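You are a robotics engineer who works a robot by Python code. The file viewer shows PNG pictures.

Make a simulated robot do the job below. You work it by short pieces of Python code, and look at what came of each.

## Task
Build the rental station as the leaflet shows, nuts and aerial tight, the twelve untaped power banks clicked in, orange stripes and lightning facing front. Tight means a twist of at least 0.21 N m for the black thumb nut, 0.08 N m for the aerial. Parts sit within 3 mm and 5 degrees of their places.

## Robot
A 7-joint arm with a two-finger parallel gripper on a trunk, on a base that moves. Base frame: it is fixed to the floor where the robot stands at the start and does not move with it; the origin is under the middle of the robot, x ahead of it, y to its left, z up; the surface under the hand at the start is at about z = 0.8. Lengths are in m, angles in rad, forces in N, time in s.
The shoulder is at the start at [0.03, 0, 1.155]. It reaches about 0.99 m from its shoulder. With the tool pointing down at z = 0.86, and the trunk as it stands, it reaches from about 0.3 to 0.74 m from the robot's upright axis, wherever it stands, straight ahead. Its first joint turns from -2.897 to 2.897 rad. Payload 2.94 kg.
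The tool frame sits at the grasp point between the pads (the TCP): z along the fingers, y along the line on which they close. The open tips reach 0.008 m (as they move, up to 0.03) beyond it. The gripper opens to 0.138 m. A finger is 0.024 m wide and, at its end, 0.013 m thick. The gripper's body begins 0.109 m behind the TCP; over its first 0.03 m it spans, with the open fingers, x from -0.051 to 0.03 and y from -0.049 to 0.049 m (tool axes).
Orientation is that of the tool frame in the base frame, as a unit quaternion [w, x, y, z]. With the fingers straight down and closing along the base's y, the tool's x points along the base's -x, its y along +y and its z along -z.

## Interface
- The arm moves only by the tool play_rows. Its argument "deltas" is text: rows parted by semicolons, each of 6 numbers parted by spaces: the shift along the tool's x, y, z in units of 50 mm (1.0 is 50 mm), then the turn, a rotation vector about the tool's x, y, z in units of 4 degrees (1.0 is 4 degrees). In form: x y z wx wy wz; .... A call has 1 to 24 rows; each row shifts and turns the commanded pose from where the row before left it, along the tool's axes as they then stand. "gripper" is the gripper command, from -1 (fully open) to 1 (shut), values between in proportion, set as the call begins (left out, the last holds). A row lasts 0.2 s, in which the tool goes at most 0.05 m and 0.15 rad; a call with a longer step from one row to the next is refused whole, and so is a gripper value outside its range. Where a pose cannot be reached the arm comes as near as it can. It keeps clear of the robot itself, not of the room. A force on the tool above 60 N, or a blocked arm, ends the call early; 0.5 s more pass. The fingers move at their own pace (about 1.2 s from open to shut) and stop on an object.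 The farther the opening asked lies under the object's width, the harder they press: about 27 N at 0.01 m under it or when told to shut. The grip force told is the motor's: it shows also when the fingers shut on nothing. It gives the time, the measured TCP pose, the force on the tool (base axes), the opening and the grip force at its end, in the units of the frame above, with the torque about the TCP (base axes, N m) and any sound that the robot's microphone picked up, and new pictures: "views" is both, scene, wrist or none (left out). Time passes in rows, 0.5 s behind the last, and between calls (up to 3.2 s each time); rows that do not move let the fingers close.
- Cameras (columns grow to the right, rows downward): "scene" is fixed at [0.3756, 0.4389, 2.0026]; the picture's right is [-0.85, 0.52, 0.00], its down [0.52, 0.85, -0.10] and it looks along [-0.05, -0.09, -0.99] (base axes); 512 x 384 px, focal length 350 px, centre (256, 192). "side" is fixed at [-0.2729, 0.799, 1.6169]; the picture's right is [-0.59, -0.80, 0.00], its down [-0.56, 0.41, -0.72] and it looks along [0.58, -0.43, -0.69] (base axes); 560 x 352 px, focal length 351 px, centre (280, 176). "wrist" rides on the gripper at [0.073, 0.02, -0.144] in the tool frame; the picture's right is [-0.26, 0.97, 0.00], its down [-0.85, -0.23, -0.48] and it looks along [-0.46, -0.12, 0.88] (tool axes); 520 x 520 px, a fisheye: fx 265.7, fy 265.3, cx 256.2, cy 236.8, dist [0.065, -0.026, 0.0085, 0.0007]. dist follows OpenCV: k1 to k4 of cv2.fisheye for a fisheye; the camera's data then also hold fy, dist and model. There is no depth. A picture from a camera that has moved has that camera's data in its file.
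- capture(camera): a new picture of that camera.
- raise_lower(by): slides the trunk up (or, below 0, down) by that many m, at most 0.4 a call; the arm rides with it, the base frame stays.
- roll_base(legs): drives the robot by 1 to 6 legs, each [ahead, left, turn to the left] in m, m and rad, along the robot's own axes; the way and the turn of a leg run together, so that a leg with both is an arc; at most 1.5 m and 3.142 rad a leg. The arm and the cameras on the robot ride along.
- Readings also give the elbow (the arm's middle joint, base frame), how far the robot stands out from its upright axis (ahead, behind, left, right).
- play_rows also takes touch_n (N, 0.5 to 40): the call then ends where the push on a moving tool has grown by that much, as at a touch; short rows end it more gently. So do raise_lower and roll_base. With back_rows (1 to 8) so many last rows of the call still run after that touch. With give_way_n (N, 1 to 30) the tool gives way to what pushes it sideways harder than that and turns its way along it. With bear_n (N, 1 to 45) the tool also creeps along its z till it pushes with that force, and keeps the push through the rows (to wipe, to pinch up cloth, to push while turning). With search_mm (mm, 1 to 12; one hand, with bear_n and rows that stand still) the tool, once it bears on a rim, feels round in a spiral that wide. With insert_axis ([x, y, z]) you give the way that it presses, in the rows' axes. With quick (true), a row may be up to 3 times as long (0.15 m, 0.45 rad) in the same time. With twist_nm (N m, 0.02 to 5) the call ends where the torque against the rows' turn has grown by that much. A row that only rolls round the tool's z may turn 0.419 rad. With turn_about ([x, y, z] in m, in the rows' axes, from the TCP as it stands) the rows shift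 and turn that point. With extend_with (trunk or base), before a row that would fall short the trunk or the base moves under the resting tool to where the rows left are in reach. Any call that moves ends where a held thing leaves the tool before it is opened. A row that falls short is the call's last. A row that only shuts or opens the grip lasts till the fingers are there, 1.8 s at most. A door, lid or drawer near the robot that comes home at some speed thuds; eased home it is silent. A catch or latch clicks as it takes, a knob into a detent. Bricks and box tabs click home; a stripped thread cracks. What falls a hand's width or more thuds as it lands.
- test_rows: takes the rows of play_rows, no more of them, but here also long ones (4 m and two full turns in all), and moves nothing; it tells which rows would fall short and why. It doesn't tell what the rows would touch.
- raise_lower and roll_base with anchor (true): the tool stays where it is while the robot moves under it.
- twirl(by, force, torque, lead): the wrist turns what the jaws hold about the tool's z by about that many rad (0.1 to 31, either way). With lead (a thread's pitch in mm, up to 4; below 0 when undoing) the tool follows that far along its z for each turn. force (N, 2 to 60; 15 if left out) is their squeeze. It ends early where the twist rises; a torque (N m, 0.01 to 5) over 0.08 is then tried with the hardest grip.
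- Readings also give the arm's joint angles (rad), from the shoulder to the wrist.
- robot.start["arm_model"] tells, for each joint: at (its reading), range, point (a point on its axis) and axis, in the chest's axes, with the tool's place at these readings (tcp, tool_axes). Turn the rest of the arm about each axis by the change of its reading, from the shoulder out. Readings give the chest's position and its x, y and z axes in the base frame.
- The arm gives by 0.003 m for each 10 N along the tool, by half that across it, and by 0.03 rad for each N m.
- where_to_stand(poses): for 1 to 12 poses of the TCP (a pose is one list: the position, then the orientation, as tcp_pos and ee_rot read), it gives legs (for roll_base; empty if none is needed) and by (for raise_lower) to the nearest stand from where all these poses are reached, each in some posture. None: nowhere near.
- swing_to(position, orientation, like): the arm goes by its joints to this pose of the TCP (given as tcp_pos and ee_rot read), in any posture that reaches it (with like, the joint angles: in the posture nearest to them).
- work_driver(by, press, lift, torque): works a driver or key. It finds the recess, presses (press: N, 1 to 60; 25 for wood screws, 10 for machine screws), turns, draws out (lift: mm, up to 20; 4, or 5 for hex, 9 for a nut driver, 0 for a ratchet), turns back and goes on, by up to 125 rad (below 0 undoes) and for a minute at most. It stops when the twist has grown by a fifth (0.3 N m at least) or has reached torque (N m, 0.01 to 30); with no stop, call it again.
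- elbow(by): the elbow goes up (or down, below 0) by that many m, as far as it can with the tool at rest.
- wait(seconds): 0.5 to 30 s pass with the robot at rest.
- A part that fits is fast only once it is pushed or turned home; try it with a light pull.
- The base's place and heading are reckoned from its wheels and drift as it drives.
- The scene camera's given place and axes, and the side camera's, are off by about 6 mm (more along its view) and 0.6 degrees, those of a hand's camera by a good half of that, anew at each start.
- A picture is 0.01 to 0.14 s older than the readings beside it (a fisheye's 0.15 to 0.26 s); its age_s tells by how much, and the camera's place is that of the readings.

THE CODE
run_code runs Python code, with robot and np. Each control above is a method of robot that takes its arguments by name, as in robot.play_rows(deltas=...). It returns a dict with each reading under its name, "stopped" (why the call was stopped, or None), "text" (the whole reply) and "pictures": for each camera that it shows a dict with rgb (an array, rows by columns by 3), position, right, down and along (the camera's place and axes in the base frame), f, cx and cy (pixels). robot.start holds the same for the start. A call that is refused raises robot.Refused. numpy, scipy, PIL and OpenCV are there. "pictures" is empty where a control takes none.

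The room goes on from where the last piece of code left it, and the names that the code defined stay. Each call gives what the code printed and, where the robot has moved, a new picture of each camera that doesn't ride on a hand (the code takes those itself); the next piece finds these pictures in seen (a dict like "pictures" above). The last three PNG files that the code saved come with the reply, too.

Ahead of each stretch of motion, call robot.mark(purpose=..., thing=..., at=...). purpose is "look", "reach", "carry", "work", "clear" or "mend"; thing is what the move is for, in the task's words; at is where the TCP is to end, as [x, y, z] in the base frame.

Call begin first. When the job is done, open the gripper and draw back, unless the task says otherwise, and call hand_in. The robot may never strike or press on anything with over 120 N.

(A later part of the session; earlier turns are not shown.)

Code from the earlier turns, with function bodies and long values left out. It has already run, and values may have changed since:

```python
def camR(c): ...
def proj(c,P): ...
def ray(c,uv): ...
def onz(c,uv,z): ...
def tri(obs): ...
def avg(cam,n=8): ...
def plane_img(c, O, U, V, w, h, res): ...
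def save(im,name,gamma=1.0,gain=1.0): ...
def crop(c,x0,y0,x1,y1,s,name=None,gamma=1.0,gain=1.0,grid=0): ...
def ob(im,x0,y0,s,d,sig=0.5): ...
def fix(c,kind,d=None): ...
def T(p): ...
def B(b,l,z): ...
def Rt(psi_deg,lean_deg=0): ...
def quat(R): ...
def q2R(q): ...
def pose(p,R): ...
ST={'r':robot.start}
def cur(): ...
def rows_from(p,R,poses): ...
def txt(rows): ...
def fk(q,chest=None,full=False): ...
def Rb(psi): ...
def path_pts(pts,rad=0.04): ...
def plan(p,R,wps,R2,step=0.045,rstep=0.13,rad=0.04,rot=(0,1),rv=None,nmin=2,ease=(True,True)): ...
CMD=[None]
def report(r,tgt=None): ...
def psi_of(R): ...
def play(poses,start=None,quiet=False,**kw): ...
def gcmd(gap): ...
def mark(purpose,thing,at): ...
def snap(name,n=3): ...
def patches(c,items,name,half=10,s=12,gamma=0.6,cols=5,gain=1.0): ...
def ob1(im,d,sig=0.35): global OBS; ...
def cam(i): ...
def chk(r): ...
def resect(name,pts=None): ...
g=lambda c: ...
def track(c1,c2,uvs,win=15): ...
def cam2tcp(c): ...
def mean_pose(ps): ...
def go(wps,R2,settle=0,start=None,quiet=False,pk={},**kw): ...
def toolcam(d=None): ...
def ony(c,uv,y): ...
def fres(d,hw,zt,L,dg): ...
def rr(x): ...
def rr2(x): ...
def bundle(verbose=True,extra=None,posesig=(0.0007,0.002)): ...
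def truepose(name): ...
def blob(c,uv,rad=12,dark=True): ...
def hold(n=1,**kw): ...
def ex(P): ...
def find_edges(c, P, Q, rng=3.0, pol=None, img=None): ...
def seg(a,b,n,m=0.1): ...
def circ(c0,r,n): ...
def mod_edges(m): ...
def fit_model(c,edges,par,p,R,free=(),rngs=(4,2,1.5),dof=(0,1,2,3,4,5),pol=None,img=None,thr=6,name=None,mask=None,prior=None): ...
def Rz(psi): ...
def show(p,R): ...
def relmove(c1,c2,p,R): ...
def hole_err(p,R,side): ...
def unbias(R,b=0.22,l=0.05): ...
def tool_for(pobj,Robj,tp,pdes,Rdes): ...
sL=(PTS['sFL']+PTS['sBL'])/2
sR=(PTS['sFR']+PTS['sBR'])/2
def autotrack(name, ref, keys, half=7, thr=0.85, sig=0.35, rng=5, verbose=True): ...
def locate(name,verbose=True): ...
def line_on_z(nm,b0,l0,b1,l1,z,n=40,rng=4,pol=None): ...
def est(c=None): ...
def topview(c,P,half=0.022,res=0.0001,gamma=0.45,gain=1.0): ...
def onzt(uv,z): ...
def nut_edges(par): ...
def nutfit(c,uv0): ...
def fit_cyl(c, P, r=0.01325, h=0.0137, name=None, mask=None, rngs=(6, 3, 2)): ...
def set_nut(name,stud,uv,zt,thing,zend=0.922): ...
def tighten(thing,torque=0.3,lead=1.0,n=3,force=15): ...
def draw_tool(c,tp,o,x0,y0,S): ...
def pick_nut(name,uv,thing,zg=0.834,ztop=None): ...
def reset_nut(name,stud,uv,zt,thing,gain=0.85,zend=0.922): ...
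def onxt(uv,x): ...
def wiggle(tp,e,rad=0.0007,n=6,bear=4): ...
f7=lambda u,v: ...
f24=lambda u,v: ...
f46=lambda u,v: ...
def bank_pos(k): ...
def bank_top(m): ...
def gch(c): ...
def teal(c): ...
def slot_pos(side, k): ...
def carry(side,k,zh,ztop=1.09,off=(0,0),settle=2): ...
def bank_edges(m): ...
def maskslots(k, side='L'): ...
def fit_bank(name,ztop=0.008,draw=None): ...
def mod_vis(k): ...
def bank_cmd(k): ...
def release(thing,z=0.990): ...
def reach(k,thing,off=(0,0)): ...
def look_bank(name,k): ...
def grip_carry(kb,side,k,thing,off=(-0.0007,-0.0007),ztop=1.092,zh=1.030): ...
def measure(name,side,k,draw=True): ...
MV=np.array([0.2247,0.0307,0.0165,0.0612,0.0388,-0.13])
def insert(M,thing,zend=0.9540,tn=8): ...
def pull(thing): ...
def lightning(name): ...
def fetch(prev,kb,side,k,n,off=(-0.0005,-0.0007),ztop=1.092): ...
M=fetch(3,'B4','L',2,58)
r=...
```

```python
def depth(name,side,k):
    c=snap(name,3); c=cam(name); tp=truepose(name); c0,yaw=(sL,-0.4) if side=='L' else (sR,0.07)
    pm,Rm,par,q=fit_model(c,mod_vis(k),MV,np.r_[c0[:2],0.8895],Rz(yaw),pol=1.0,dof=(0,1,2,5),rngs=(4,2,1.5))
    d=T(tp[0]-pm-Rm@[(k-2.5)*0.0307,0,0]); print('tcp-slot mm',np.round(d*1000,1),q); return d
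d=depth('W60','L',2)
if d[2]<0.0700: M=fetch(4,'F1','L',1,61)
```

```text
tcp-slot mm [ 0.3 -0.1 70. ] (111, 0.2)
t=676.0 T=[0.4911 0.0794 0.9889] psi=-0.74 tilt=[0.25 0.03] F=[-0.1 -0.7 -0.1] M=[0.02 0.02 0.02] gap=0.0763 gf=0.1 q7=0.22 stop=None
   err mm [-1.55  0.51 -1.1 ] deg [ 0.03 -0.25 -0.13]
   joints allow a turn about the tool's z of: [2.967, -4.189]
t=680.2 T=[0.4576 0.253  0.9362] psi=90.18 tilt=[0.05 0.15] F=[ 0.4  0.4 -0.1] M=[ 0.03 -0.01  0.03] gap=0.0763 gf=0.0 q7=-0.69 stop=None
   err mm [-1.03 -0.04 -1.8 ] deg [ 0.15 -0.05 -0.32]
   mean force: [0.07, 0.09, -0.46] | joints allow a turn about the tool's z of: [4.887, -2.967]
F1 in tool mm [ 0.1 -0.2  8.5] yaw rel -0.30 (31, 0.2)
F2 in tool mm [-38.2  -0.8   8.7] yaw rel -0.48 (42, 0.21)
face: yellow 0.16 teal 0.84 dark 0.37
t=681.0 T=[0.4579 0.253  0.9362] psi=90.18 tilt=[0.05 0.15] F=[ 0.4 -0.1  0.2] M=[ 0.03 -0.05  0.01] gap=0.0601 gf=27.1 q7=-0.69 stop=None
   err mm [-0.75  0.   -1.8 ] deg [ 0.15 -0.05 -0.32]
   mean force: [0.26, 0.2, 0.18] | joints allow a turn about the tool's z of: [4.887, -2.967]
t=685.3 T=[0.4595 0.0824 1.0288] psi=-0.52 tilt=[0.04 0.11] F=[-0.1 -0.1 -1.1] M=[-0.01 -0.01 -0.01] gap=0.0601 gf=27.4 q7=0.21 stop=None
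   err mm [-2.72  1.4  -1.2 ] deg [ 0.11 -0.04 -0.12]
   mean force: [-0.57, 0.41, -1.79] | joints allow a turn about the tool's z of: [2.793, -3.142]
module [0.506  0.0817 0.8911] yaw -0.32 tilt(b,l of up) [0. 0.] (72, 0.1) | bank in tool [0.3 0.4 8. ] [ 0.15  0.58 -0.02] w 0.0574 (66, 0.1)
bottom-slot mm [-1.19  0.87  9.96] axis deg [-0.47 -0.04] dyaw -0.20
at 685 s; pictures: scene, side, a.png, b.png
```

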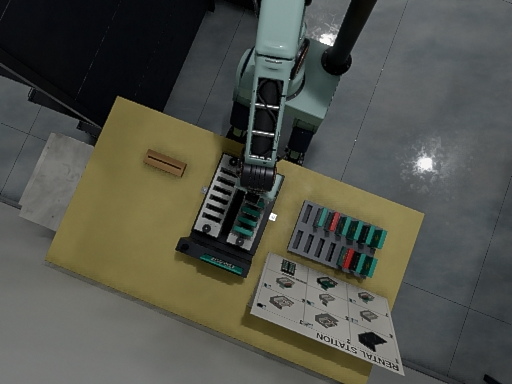

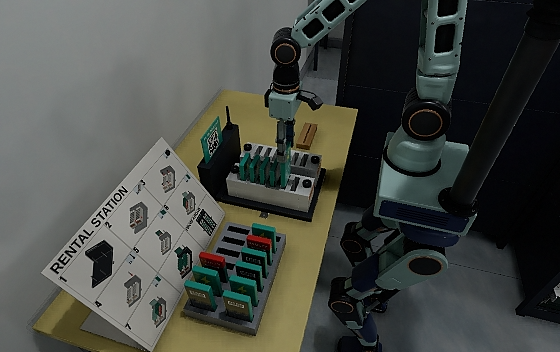

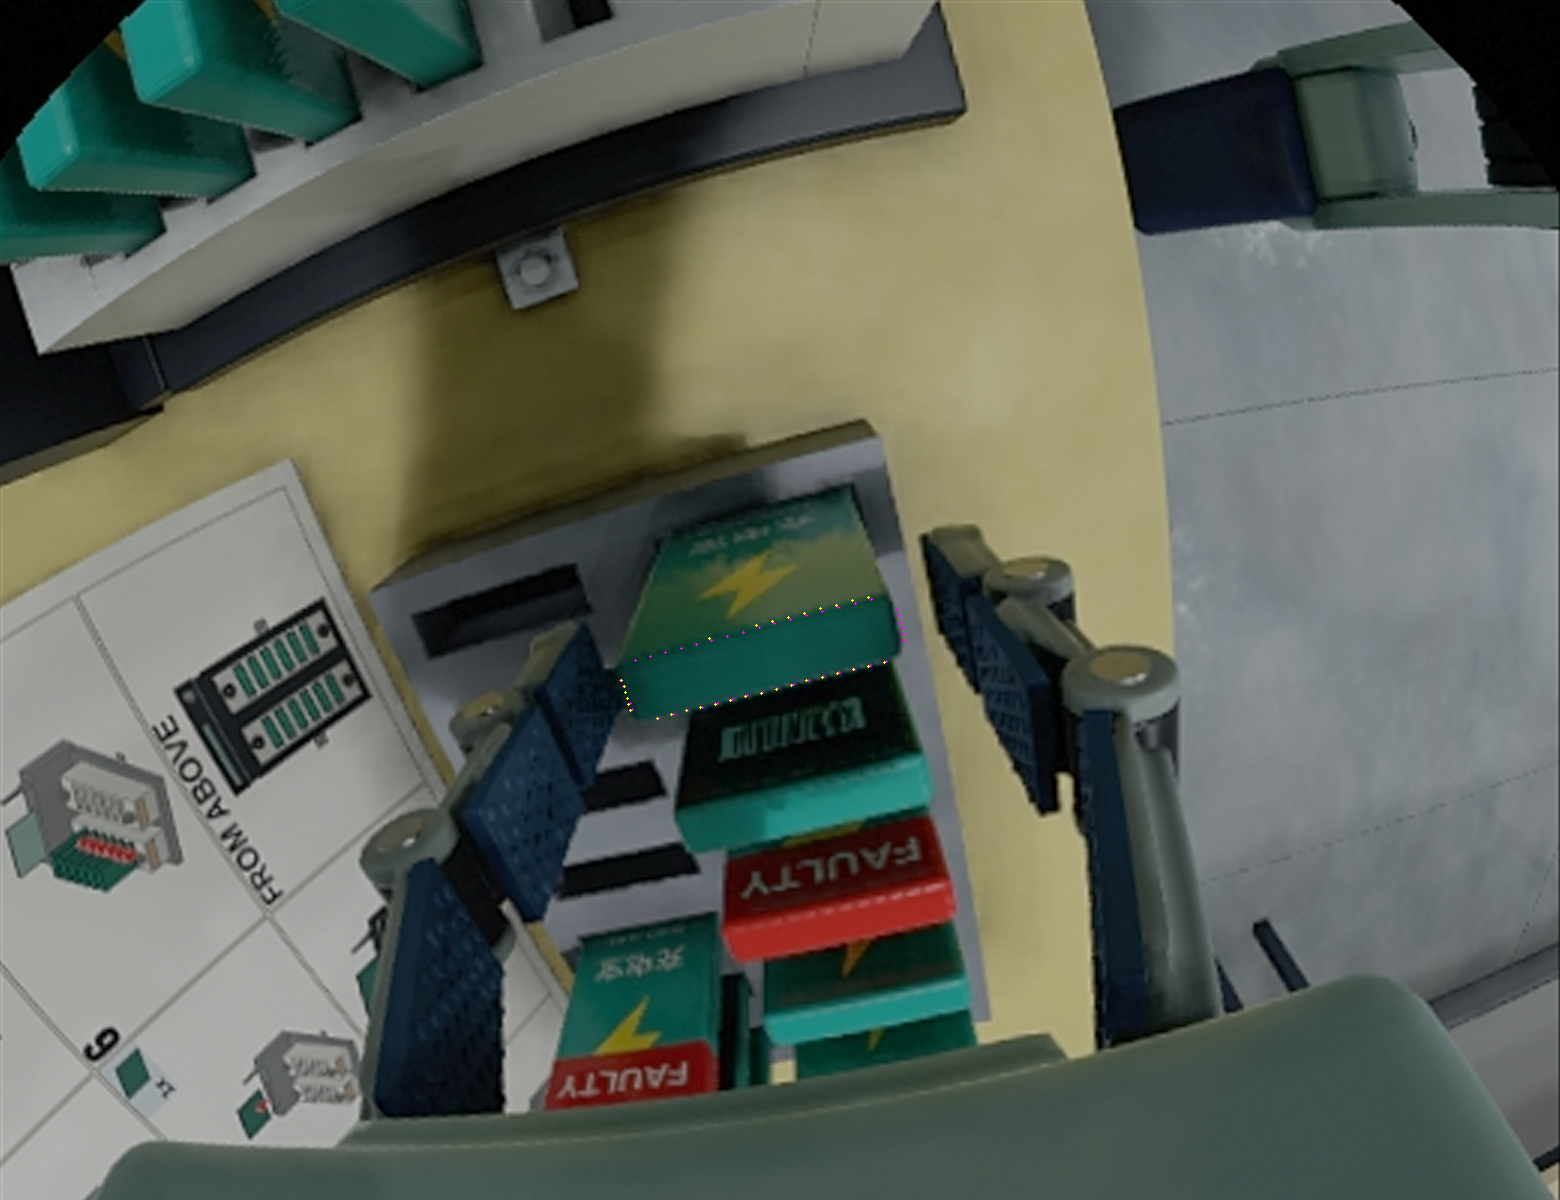

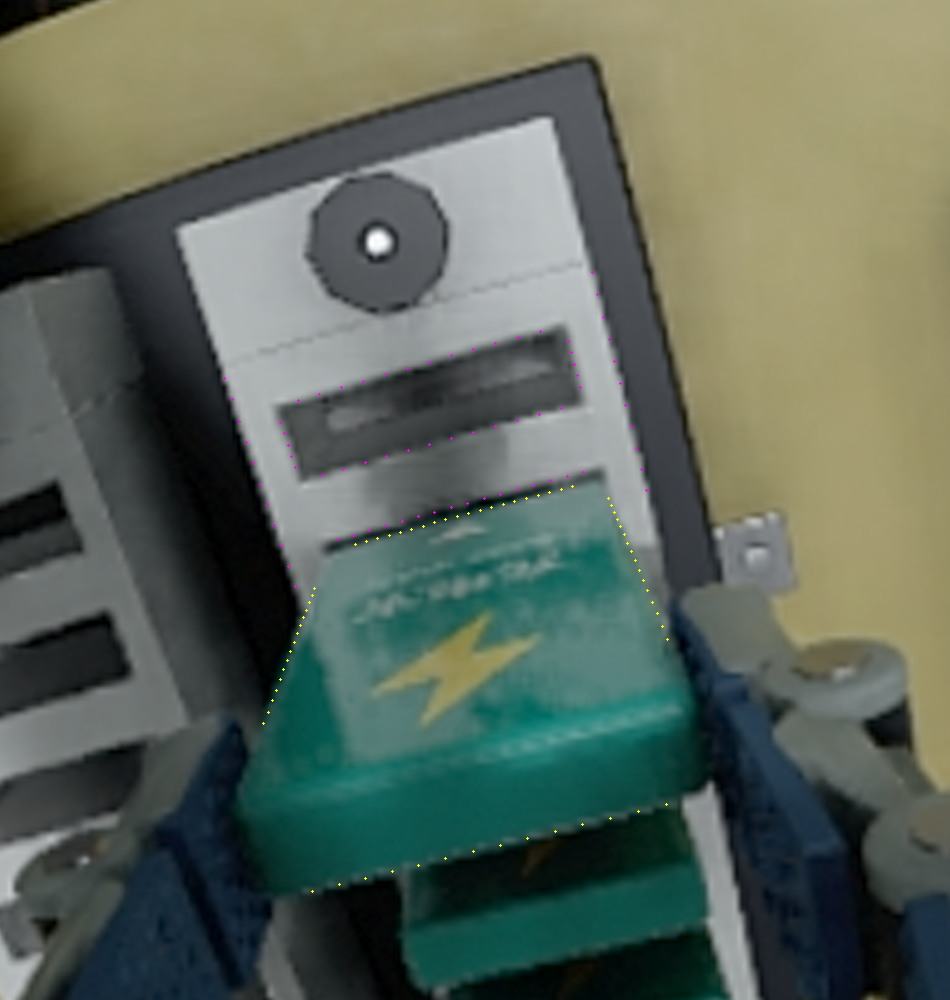

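```python
def mod_vis(k):
    def f(m):
        H,pit,a,b,hw,xf=m; E=[]
        for j in range(k+1):
            x=(j-2.5)*pit; cs=[(x-a/2,-b/2,0),(x+a/2,-b/2,0),(x+a/2,b/2,0),(x-a/2,b/2,0)]
            if j<k:
                for i in range(4): E.append(seg(cs[i],cs[(i+1)%4],5 if i%2==0 else 12,0.2 if i%2==0 else 0.08))
            else: E.append(seg(cs[3],cs[0],16,0.06))
        xe=(k-2.5)*pit; xs=-0.095 if k>2 else -0.122
        E.append(seg((xe,-hw,0),(xs,-hw,0),14+2*k,0.02)); E.append(seg((xs,hw,0),(xe,hw,0),14+2*k,0.02))
        if k<=2: E+=[seg((xf,-hw,0),(xf,-0.016,0),9,0.1),seg((xf,0.016,0),(xf,hw,0),9,0.1)]
        return np.vstack([e[0] for e in E]),np.vstack([e[1] for e in E])
    return f
for n,k in (('W59',2),('W62',1),('W60',2)):
    pm,Rm,par,q=fit_model(cam(n),mod_vis(k),np.r_[MV[:5],-0.1255],np.r_[sL[:2],0.8895],Rz(-0.4),pol=1.0,dof=(0,1,2,5),free=(5,),rngs=(4,2,1.5)); print(n,show(pm,Rm),par,q)
r=insert(M,'power bank 5')
if 'snap' in r['text']: r,dz,fz=pull('power bank 5')
```

```text
W59 [0.5052 0.0821 0.8903] yaw -0.42 tilt(b,l of up) [0. 0.] [ 0.2247  0.0307  0.0165  0.0612  0.0388 -0.1268] (137, 0.09)
W62 [0.506  0.0816 0.8909] yaw -0.36 tilt(b,l of up) [0. 0.] [ 0.2247  0.0307  0.0165  0.0612  0.0388 -0.1264] (100, 0.09)
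W60 [0.5073 0.082  0.8899] yaw -0.34 tilt(b,l of up) [0. 0.] [ 0.2247  0.0307  0.0165  0.0612  0.0388 -0.1265] (137, 0.16)
t=689.4 T=[0.4622 0.0818 0.956 ] psi=-0.52 tilt=[0.04 0.11] F=[-4.1  2.4  0.9] M=[-0.02  0.01  0.02] gap=0.0601 gf=26.7 q7=0.28 stop=stopped in row 9: the force on the tool changed by as much as was asked; the commanded pose now lies on the row's line, as far along as the tool got
   err mm [-1.55  1.64  2.  ] deg [ 0.11 -0.04 -0.32]
   joints allow a turn about the tool's z of: [3.84, -4.189] | heard: snap | stopped in row 9: the force on the tool changed by as much as was asked; the commanded pose now lies on the row's line, as far along as the tool got
t=690.0 T=[0.4622 0.0818 0.956 ] psi=-0.52 tilt=[0.04 0.11] F=[-3.2  1.6 -5.8] M=[ 0.02 -0.06  0.  ] gap=0.0601 gf=26.9 q7=0.28 stop=None
   err mm [-1.55  1.64 -2.  ] deg [ 0.11 -0.04 -0.32]
   mean force: [-3.78, -0.43, -5.04] | joints allow a turn about the tool's z of: [3.84, -4.189]
rise mm 0.00 Fz -5.04
at 690 s; pictures: scene, side
```

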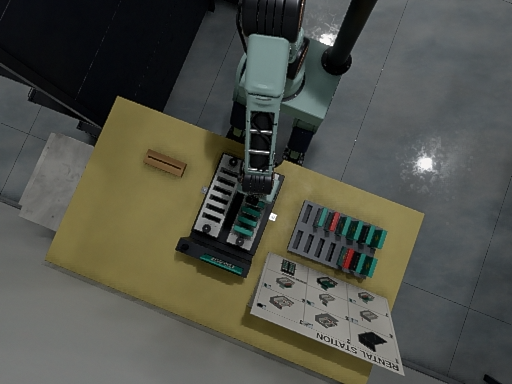

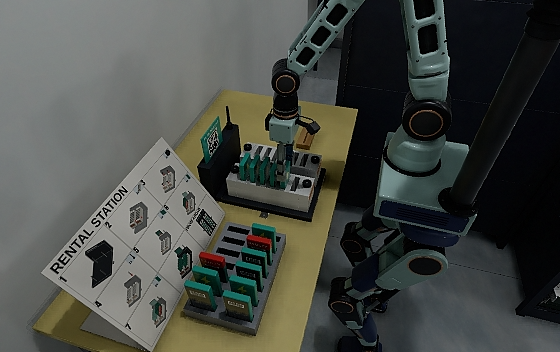

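```python
MV[5]=-0.1266
def lightning(name):
    c=cam(name); tp=truepose(name)
    I=plane_img(c,tp[0]+tp[1]@np.array([0.007,-0.022,0.014]),tp[1][:,1],tp[1][:,2],0.044,0.06,0.0005)
    a=I.astype(float); yel=((a[...,0]>0.55*a[...,1])&(a[...,2]<0.62*a[...,1])).mean(); te=((a[...,1]>a[...,0]*1.15+2)).mean()
    print('face: yellow %.2f teal %.2f'%(yel,te)); return yel,te
lightning('W49'); lightning('W61')
def test_to(p,R,st=None):
    st=st or cur(); poses=plan(st[0],st[1],[np.r_[st[0][:2],1.0],np.r_[p[:2],1.0],p],R,step=0.045,rstep=0.14)
    print(robot.test_rows(deltas=txt(rows_from(st[0],st[1],poses)[:24]))['text'][:400], len(poses))
test_to(bank_cmd('F2'),Rt(-89.5)); test_to(bank_cmd('F6'),Rt(-89.5)); test_to(bank_cmd('B6'),Rt(-89.5))
print(robot.start['arm_model'] if False else '')
```

```text
face: yellow 0.12 teal 0.99
face: yellow 0.54 teal 0.82
every row is in reach 13
every row is in reach 13
every row is in reach 13
at 690 s; pictures: scene, side
```

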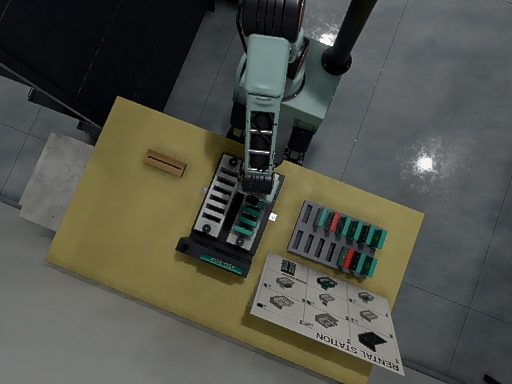

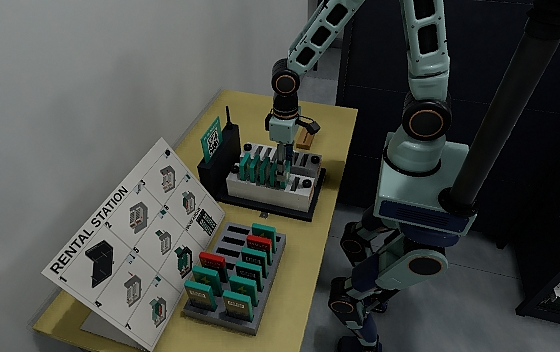

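```python
M=fetch(5,'F2','L',0,63,off=(0.0002,-0.0012))
```

```text
t=692.2 T=[0.4632 0.0816 0.9905] psi=-0.52 tilt=[ 0.11 -0.04] F=[-0.1 -0.   0. ] M=[ 0.06 -0.01 -0.03] gap=0.0761 gf=0.0 q7=0.24 stop=None
   err mm [-0.53  1.49  0.5 ] deg [-0.04 -0.11 -0.32]
   joints allow a turn about the tool's z of: [2.793, -4.189]
t=696.3 T=[0.4586 0.2909 0.9397] psi=-89.67 tilt=[0.26 0.  ] F=[-0.1  0.2  0.1] M=[0.02 0.01 0.02] gap=0.0761 gf=0.1 q7=2.36 stop=None
   err mm [0.17 0.06 1.7 ] deg [ 0.   -0.26 -0.17]
   mean force: [0.1, 0.09, -0.13] | joints allow a turn about the tool's z of: [1.745, -6.283]
F2 in tool mm [1.8 1.5 8.5] yaw rel 0.23 (34, 0.13)
face: yellow 0.13 teal 0.92
t=697.1 T=[0.4586 0.2909 0.9398] psi=-89.67 tilt=[0.26 0.  ] F=[-0.1  0.1 -0.3] M=[-0.    0.03  0.03] gap=0.0602 gf=26.4 q7=2.36 stop=None
   err mm [0.17 0.06 1.8 ] deg [ 0.   -0.26 -0.17]
   mean force: [0.11, 0.03, 0.27] | joints allow a turn about the tool's z of: [1.745, -6.283]
t=702.1 T=[0.4343 0.0839 1.031 ] psi=-0.63 tilt=[-0.25 -0.03] F=[ 0.2  0.5 -2.2] M=[ 0.01  0.02 -0.01] gap=0.0602 gf=27.3 q7=0.22 stop=None
   err mm [2.09 3.18 1.  ] deg [-0.03  0.25 -0.23]
   mean force: [0.05, 0.31, -1.54] | joints allow a turn about the tool's z of: [2.793, -3.142]
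module [0.5057 0.0819 0.8894] yaw -0.48 tilt(b,l of up) [0. 0.] (57, 0.15) | bank in tool [1.5 0.7 8. ] [ 0.19 -0.03 -0.  ] w 0.0566 (66, 0.12)
bottom-slot mm [ 2.64 -0.11 12.78] axis deg [-0.05 -0.39] dyaw -0.14
at 702 s; pictures: scene, side, a.png, b.png
```

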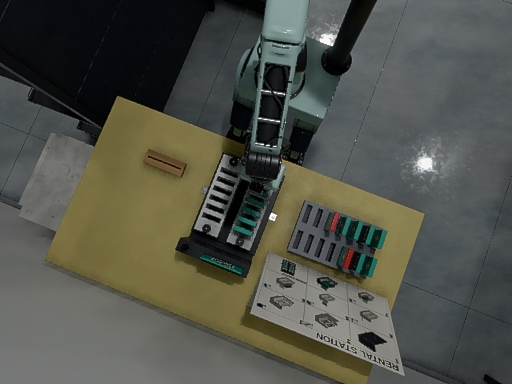

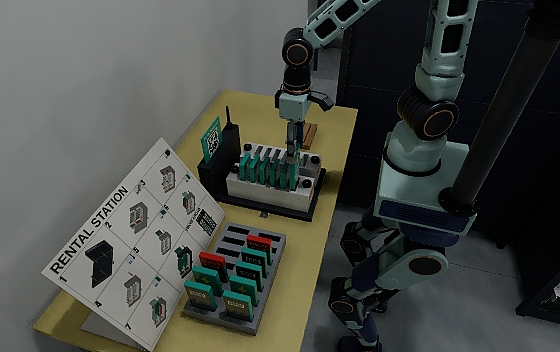

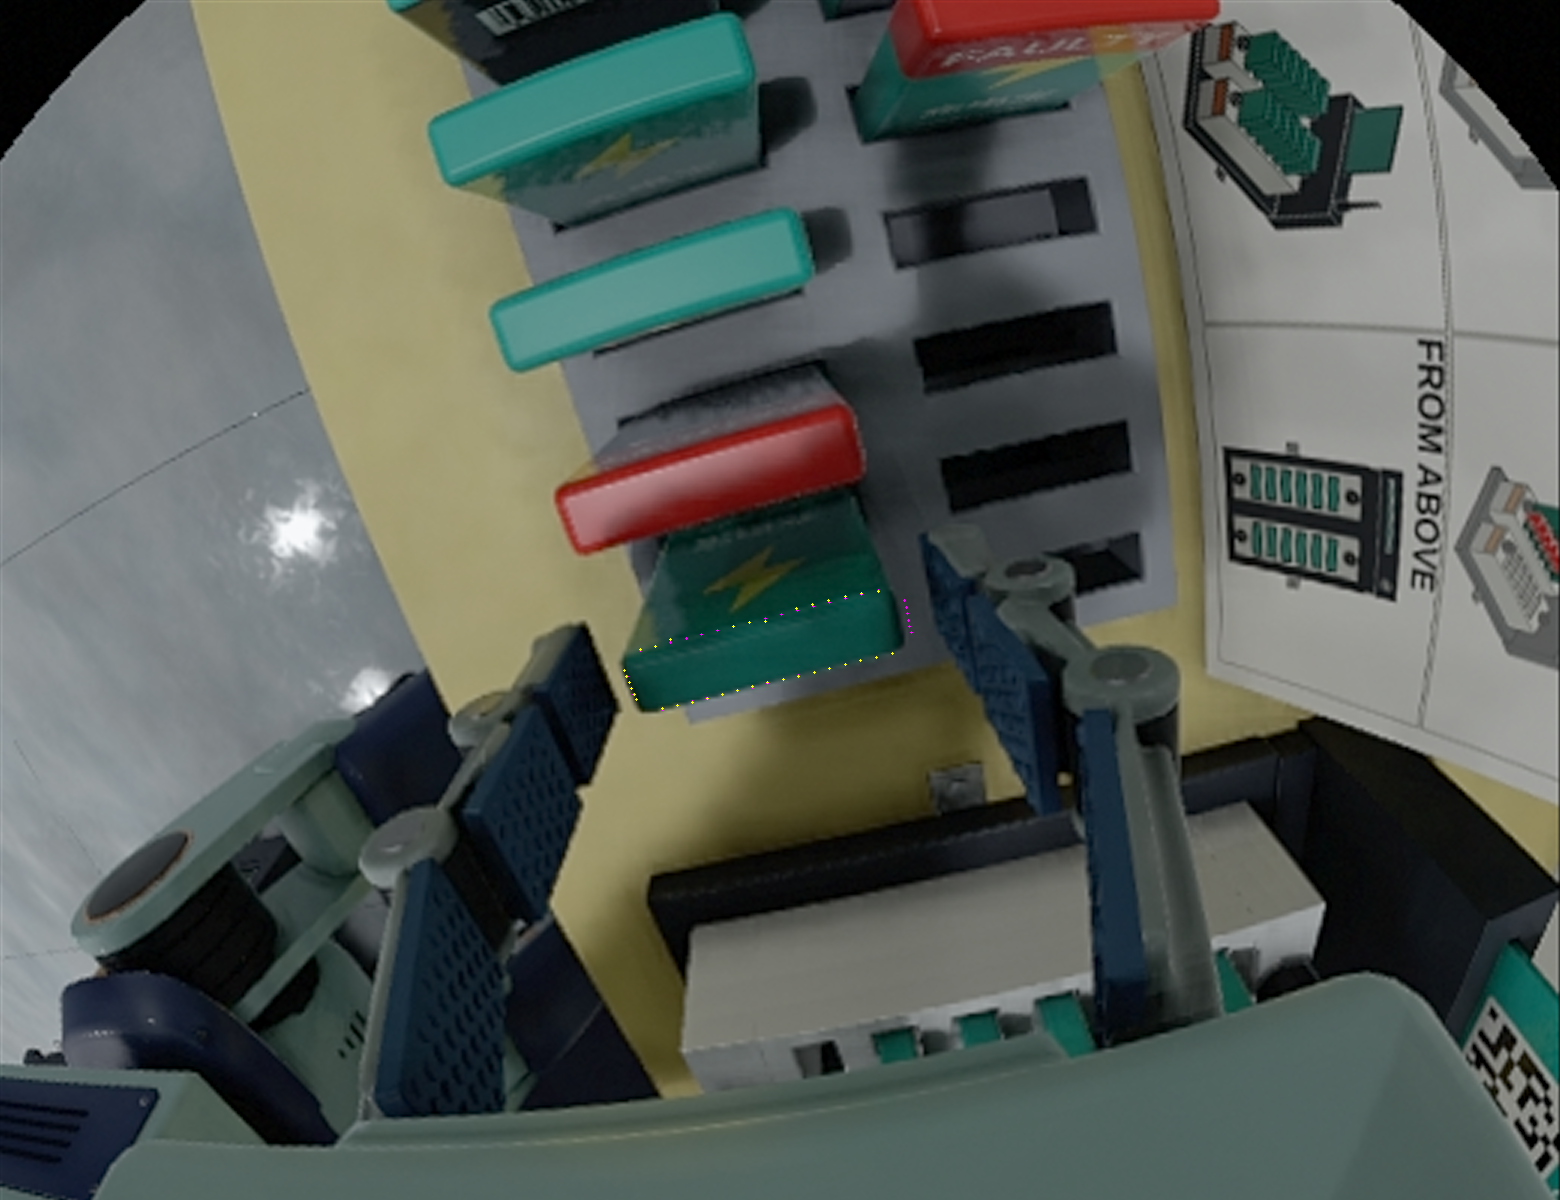

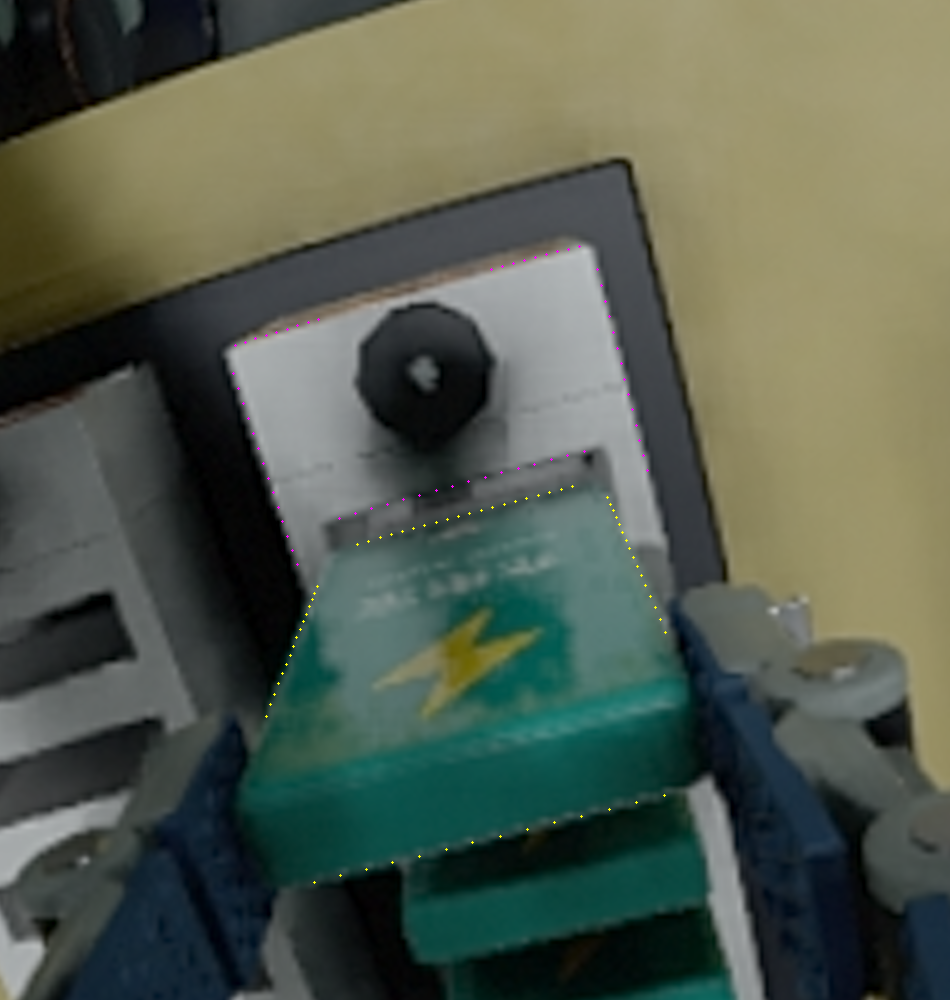

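```python
M['e']=M['e']+B(0.0002,0,0)
r=insert(M,'power bank 6')
if 'snap' in r['text']: r,dz,fz=pull('power bank 6'); d=depth('W65','L',0)
```

```text
t=706.2 T=[0.4302 0.0815 0.9592] psi=-0.27 tilt=[0.18 0.18] F=[ 1.9  1.4 -2.9] M=[ 0.09 -0.01 -0.05] gap=0.0602 gf=27.4 q7=0.10 stop=stopped in row 9: the force on the tool changed by as much as was asked; the commanded pose now lies on the row's line, as far along as the tool got
   err mm [0.46 0.71 5.2 ] deg [ 0.18 -0.18 -0.01]
   joints allow a turn about the tool's z of: [3.84, -3.316] | heard: snap | stopped in row 9: the force on the tool changed by as much as was asked; the commanded pose now lies on the row's line, as far along as the tool got
t=706.9 T=[0.4291 0.081  0.9633] psi=-0.37 tilt=[0.4  0.11] F=[ 1.3  2.8 -2. ] M=[ 0.13 -0.07 -0.06] gap=0.0602 gf=26.9 q7=0.11 stop=None
   err mm [-0.54  0.21  2.1 ] deg [ 0.11 -0.4  -0.12]
   mean force: [-0.37, 1.62, -2.52] | joints allow a turn about the tool's z of: [3.84, -3.316] | heard: pop
rise mm 4.10 Fz -2.52
tcp-slot mm [ 0.2 -0.5 73.2] (61, 0.13)
at 707 s; pictures: scene, side
```

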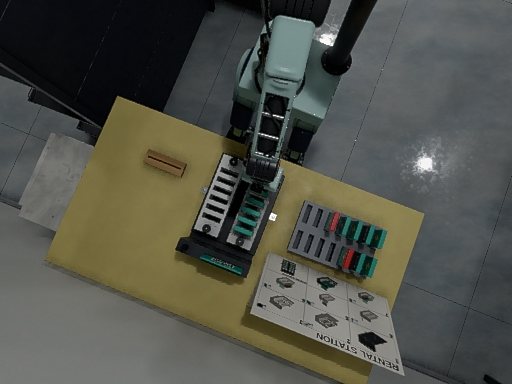

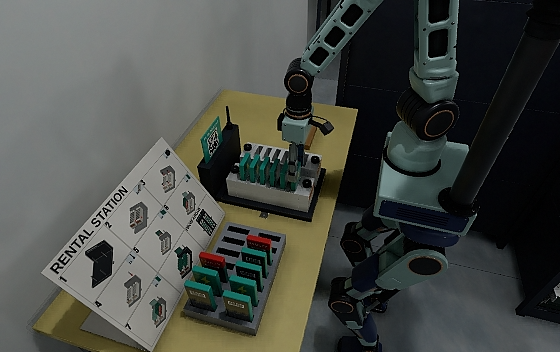

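```python
p0,R0=CMD[0]; xy=p0+B(0.0003,0.0002,0)
tgt=np.r_[xy[:2],0.982]; mark('mend','power bank 6',tgt)
r=go([tgt],R0,pk=dict(step=0.012))
tgt=np.r_[xy[:2],0.9535]; mark('mend','power bank 6',tgt)
r=play([(np.r_[xy[:2],z],R0) for z in (0.978,0.972,0.966,0.962,0.959,0.956,0.9535)],start=CMD[0],touch_n=12)
if r['stopped']: CMD[0]=(np.r_[xy[:2],r['tcp_pos'][2]],R0)
d=depth('W66','L',0)
```

```text
t=708.2 T=[0.4306 0.0827 0.9837] psi=-0.38 tilt=[ 0.33 -0.11] F=[-0.6 -0.  -1.7] M=[0.   0.   0.06] gap=0.0602 gf=27.1 q7=0.15 stop=None
   err mm [0.57 1.7  1.7 ] deg [-0.11 -0.33 -0.12]
   joints allow a turn about the tool's z of: [2.967, -3.142]
t=710.4 T=[0.4311 0.0831 0.9608] psi=-0.27 tilt=[0.44 0.22] F=[ 0.1  0.4 -0.2] M=[ 0.1  -0.09 -0.02] gap=0.0602 gf=27.0 q7=0.11 stop=stopped in row 7: the force on the tool changed by as much as was asked; the commanded pose now lies on the row's line, as far along as the tool got
   err mm [1.09 2.06 7.3 ] deg [ 0.22 -0.44 -0.01]
   joints allow a turn about the tool's z of: [3.84, -3.316] | heard: snap | stopped in row 7: the force on the tool changed by as much as was asked; the commanded pose now lies on the row's line, as far along as the tool got
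tcp-slot mm [ 0.9 -0.  70.3] (60, 0.09)
at 710 s; pictures: scene, side
```

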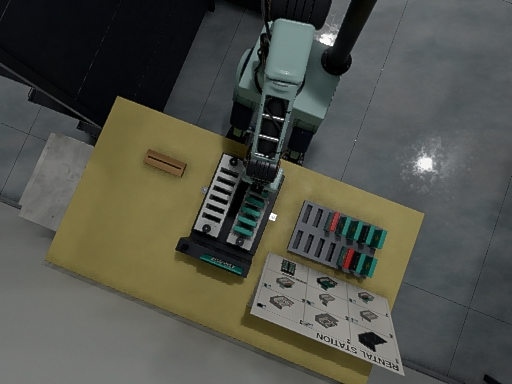

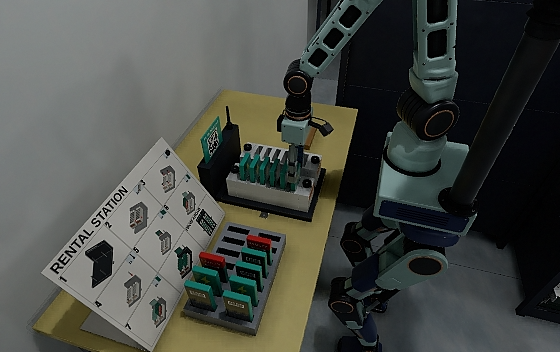

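```python
def pull(thing,goal=-5.3):
    f0=ST['r']['wrist_force'][2]; z0=ST['r']['tcp_pos'][2]; dz=float(np.clip((f0-goal)/2500,0.0008,0.0025))
    tgt=CMD[0][0]+[0,0,dz]; mark('work',thing,tgt)
    r=play([(tgt,CMD[0][1])]*3,start=CMD[0]); f=r['mean force']
    print('asked %.1f mm, rise %.2f mm'%(dz*1000,(r['tcp_pos'][2]-z0)*1000),'Fz',f[2]); return r,r['tcp_pos'][2]-z0,f[2]
r,dz,fz=pull('power bank 6'); d=depth('W67','L',0)
```

```text
t=711.0 T=[0.431  0.083  0.9608] psi=-0.27 tilt=[0.44 0.22] F=[ 2.2  0.7 -6.8] M=[ 0.1  -0.06 -0.02] gap=0.0602 gf=26.6 q7=0.11 stop=None
   err mm [ 1.03  1.98 -2.04] deg [ 0.22 -0.44 -0.01]
   mean force: [1.64, 1.81, -6.05] | joints allow a turn about the tool's z of: [3.84, -3.316]
asked 2.0 mm, rise 0.00 mm Fz -6.05
tcp-slot mm [ 0.9 -0.  70.4] (60, 0.1)
at 711 s; pictures: scene, side
```

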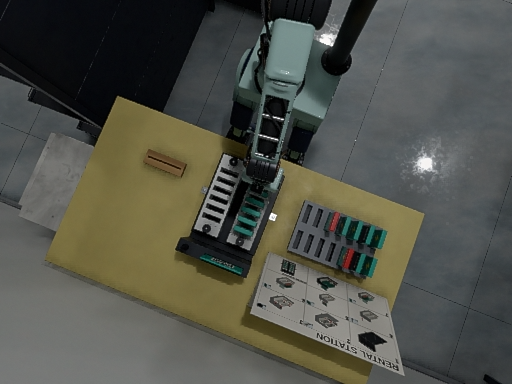

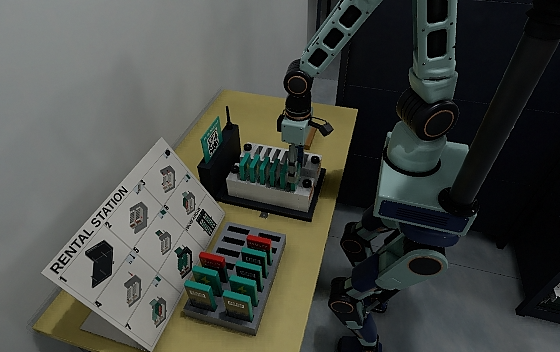

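```python
M=fetch(6,'B6','R',5,68,off=(-0.0005,-0.0007),ztop=1.098)
```

```text
t=713.5 T=[0.4285 0.081  0.9897] psi=-0.27 tilt=[0.44 0.22] F=[ 0.9 -0.3  0.2] M=[ 0.03  0.03 -0.02] gap=0.0759 gf=0.0 q7=0.16 stop=None
   err mm [-1.48 -0.01 -0.3 ] deg [ 0.22 -0.44 -0.01]
   joints allow a turn about the tool's z of: [3.84, -3.142]
t=717.8 T=[0.5478 0.4434 0.9377] psi=-89.82 tilt=[0.05 0.15] F=[ 1.  -0.1  0.3] M=[0.   0.02 0.  ] gap=0.0759 gf=0.1 q7=2.15 stop=None
   err mm [ 0.37  0.74 -0.3 ] deg [ 0.15 -0.05 -0.32]
   mean force: [-0.04, 0.14, -0.67] | joints allow a turn about the tool's z of: [1.222, -5.934]
B6 in tool mm [ 1.6 -0.6  8.5] yaw rel -0.08 (26, 0.12)
B7 in tool mm [39.3 -0.9  8.5] yaw rel -0.42 (44, 0.15)
face: yellow 0.13 teal 0.97
t=718.6 T=[0.5478 0.4434 0.9377] psi=-89.82 tilt=[0.05 0.15] F=[-0.2  0.9 -0.1] M=[ 0.   -0.03  0.04] gap=0.0599 gf=27.3 q7=2.15 stop=None
   err mm [ 0.37  0.74 -0.3 ] deg [ 0.15 -0.05 -0.32]
   mean force: [-0.31, 0.1, -0.08] | joints allow a turn about the tool's z of: [1.222, -5.934]
t=723.2 T=[ 0.5841 -0.0302  1.0277] psi=-0.12 tilt=[ 0.22 -0.07] F=[ 0.3 -0.3 -1.5] M=[-0.    0.01  0.01] gap=0.0599 gf=26.7 q7=-0.25 stop=None
   err mm [-0.03  0.4  -2.3 ] deg [-0.07 -0.22 -0.19]
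   mean force: [-0.06, 0.53, -1.54] | joints allow a turn about the tool's z of: [4.014, -2.967]
module [ 0.5064 -0.0298  0.8906] yaw 0.06 tilt(b,l of up) [0. 0.] (232, 0.14) | bank in tool [1.5 0.7 8. ] [ 0.34  0.27 -0.03] w 0.0569 (66, 0.1)
bottom-slot mm [-1.16 -1.62  9.37] axis deg [-0.15 -0.49] dyaw -0.16
at 723 s; pictures: scene, side, a.png, b.png
```

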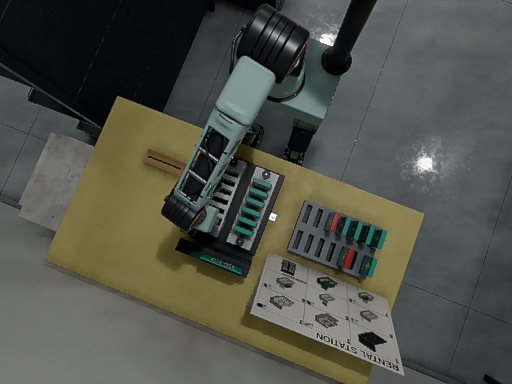

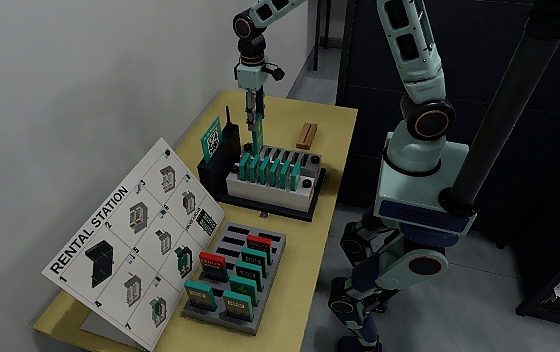

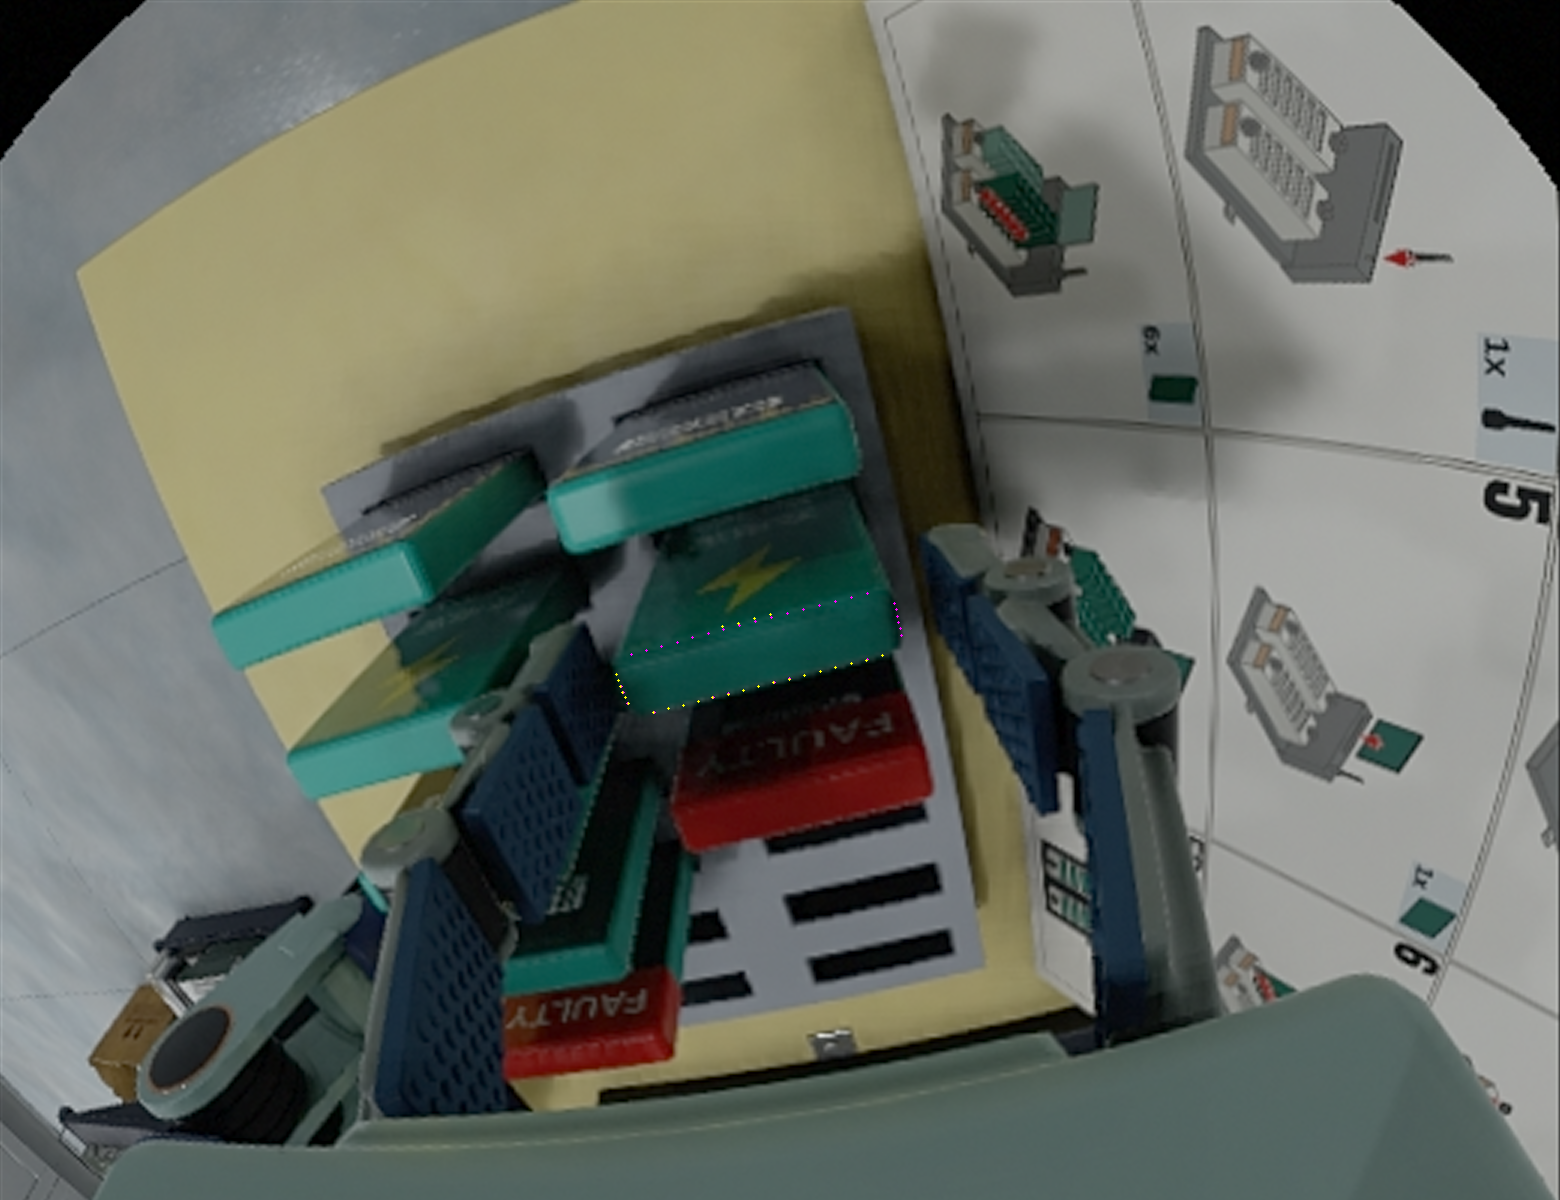

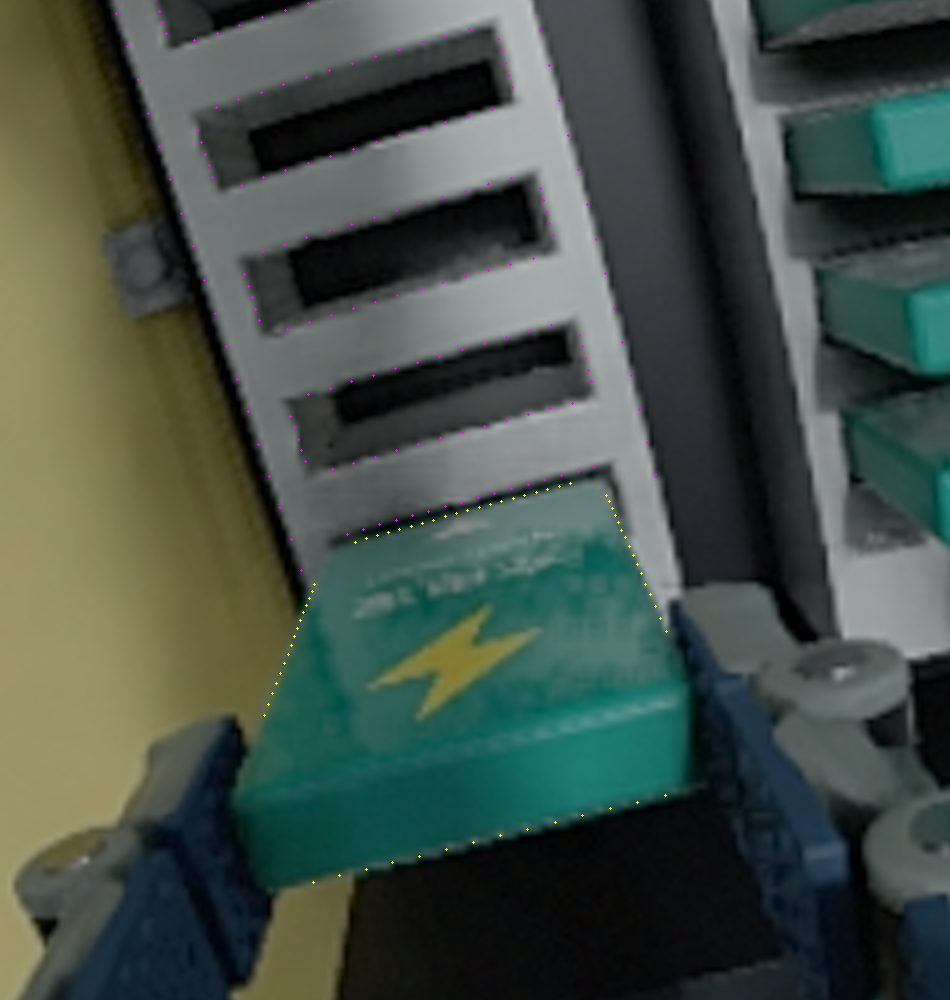

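```python
def seat(M,n,side,k,pic):
    th='power bank %d'%n; r=insert(M,th,tn=10)
    if 'snap' in r['text']:
        r,dz,fz=pull(th,goal=-5.8); d=depth(pic,side,k)
        return ('pop' not in r['text']) and abs(dz)<0.0008 and fz<-4.3 and d[2]<0.0715
    return False
ok=seat(M,7,'R',5,'W70'); print(ok)
```

```text
t=727.3 T=[ 0.5847 -0.0288  0.9571] psi=0.35 tilt=[ 0.22 -0.07] F=[-0.6 -2.9  0.6] M=[0.03 0.02 0.  ] gap=0.0599 gf=26.5 q7=-0.30 stop=stopped in row 9: the force on the tool changed by as much as was asked; the commanded pose now lies on the row's line, as far along as the tool got
   err mm [-0.96  0.14  3.1 ] deg [-0.07 -0.22  0.12]
   joints allow a turn about the tool's z of: [4.014, -3.84] | heard: snap | stopped in row 9: the force on the tool changed by as much as was asked; the commanded pose now lies on the row's line, as far along as the tool got
t=727.9 T=[ 0.5847 -0.0288  0.9571] psi=0.35 tilt=[ 0.22 -0.07] F=[-1.3 -2.9 -3.5] M=[ 0.02 -0.02 -0.03] gap=0.0599 gf=26.7 q7=-0.30 stop=None
   err mm [-0.96  0.14 -2.5 ] deg [-0.07 -0.22  0.12]
   mean force: [1.02, -3.09, -4.09] | joints allow a turn about the tool's z of: [4.014, -3.84]
asked 2.5 mm, rise 0.00 mm Fz -4.09
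tcp-slot mm [ 1.7 -0.  68.3] (191, 0.13)
False
at 728 s; pictures: scene, side
```

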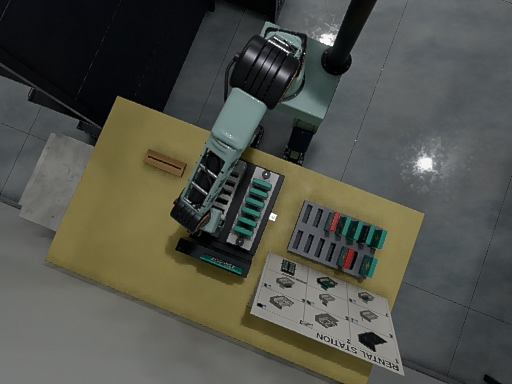

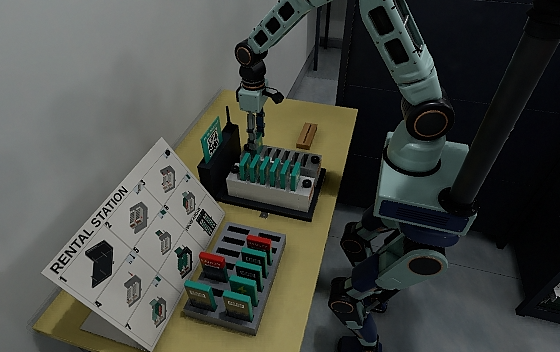

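```python
def topup(thing,fz,goal=-6.0):
    tgt=CMD[0][0]+[0,0,(fz-goal)/2400]; mark('work',thing,tgt); z0=ST['r']['tcp_pos'][2]
    r=play([(tgt,CMD[0][1])]*3,start=CMD[0]); return r,r['tcp_pos'][2]-z0,r['mean force'][2]
def seat(M,n,side,k,pic):
    th='power bank %d'%n; r=insert(M,th,tn=10)
    if 'snap' in r['text']:
        r,dz,fz=pull(th,goal=-5.8)
        if 'pop' not in r['text'] and abs(dz)<0.0008 and fz>-4.6: r,dz,fz=topup(th,fz)
        d=depth(pic,side,k)
        return ('pop' not in r['text']) and abs(dz)<0.0008 and fz<-4.3 and d[2]<0.0715
    return False
r,dz,fz=topup('power bank 7',-4.0)
if 'pop' not in r['text'] and abs(dz)<0.0008:
    M=fetch(7,'B7','R',4,71,off=(0,0),ztop=1.098)
```

```text
t=728.6 T=[ 0.5847 -0.0287  0.9571] psi=0.35 tilt=[ 0.22 -0.07] F=[ 0.5 -4.8 -6.6] M=[ 0.11 -0.04  0.  ] gap=0.0599 gf=26.8 q7=-0.30 stop=None
   err mm [-0.9   0.22 -3.33] deg [-0.07 -0.22  0.12]
   mean force: [2.71, -3.3, -6.58] | joints allow a turn about the tool's z of: [4.014, -3.84]
t=731.0 T=[ 0.5856 -0.0273  0.9916] psi=0.35 tilt=[ 0.22 -0.07] F=[ 0.5 -0.6 -0.8] M=[-0.    0.01  0.01] gap=0.0760 gf=0.0 q7=-0.27 stop=None
   err mm [-0.04  1.7   1.6 ] deg [-0.07 -0.22  0.12]
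   joints allow a turn about the tool's z of: [4.014, -3.84]
t=735.5 T=[0.5465 0.4817 0.9393] psi=90.44 tilt=[ 0.21 -0.15] F=[ 0.1 -0.1 -0.2] M=[0.01 0.01 0.01] gap=0.0760 gf=0.2 q7=-0.68 stop=None
   err mm [-0.69  1.17  1.3 ] deg [-0.15 -0.21 -0.06]
   mean force: [-0.11, 0.4, 0.05] | joints allow a turn about the tool's z of: [4.189, -2.618]
B7 in tool mm [ 1.1 -0.7  8.5] yaw rel -0.28 (38, 0.11)
face: yellow 0.15 teal 0.88
t=736.3 T=[0.5464 0.4818 0.9391] psi=90.44 tilt=[ 0.21 -0.15] F=[ 0.1 -0.8 -0.4] M=[-0.01 -0.   -0.01] gap=0.0599 gf=26.6 q7=-0.68 stop=None
   err mm [-0.71  1.31  1.1 ] deg [-0.15 -0.21 -0.06]
   mean force: [-0.04, 0.17, 0.01] | joints allow a turn about the tool's z of: [4.189, -2.618]
t=740.8 T=[ 0.553  -0.0302  1.0293] psi=-0.01 tilt=[0.36 0.36] F=[-0.9  0.1 -1.6] M=[-0.   -0.02 -0.01] gap=0.0599 gf=27.0 q7=-0.24 stop=None
   err mm [-0.95 -0.3  -0.7 ] deg [ 0.36 -0.36 -0.08]
   mean force: [-0.15, 0.44, -1.83] | joints allow a turn about the tool's z of: [4.014, -2.967]
module [ 0.5074 -0.0291  0.8896] yaw 0.08 tilt(b,l of up) [0. 0.] (195, 0.12) | bank in tool [1.3 0.7 8. ] [-0.21 -0.16 -0.07] w 0.0563 (66, 0.12)
bottom-slot mm [ 1.1   0.46 12.23] axis deg [0.48 0.53] dyaw 0.00
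at 741 s; pictures: scene, side, a.png, b.png
```

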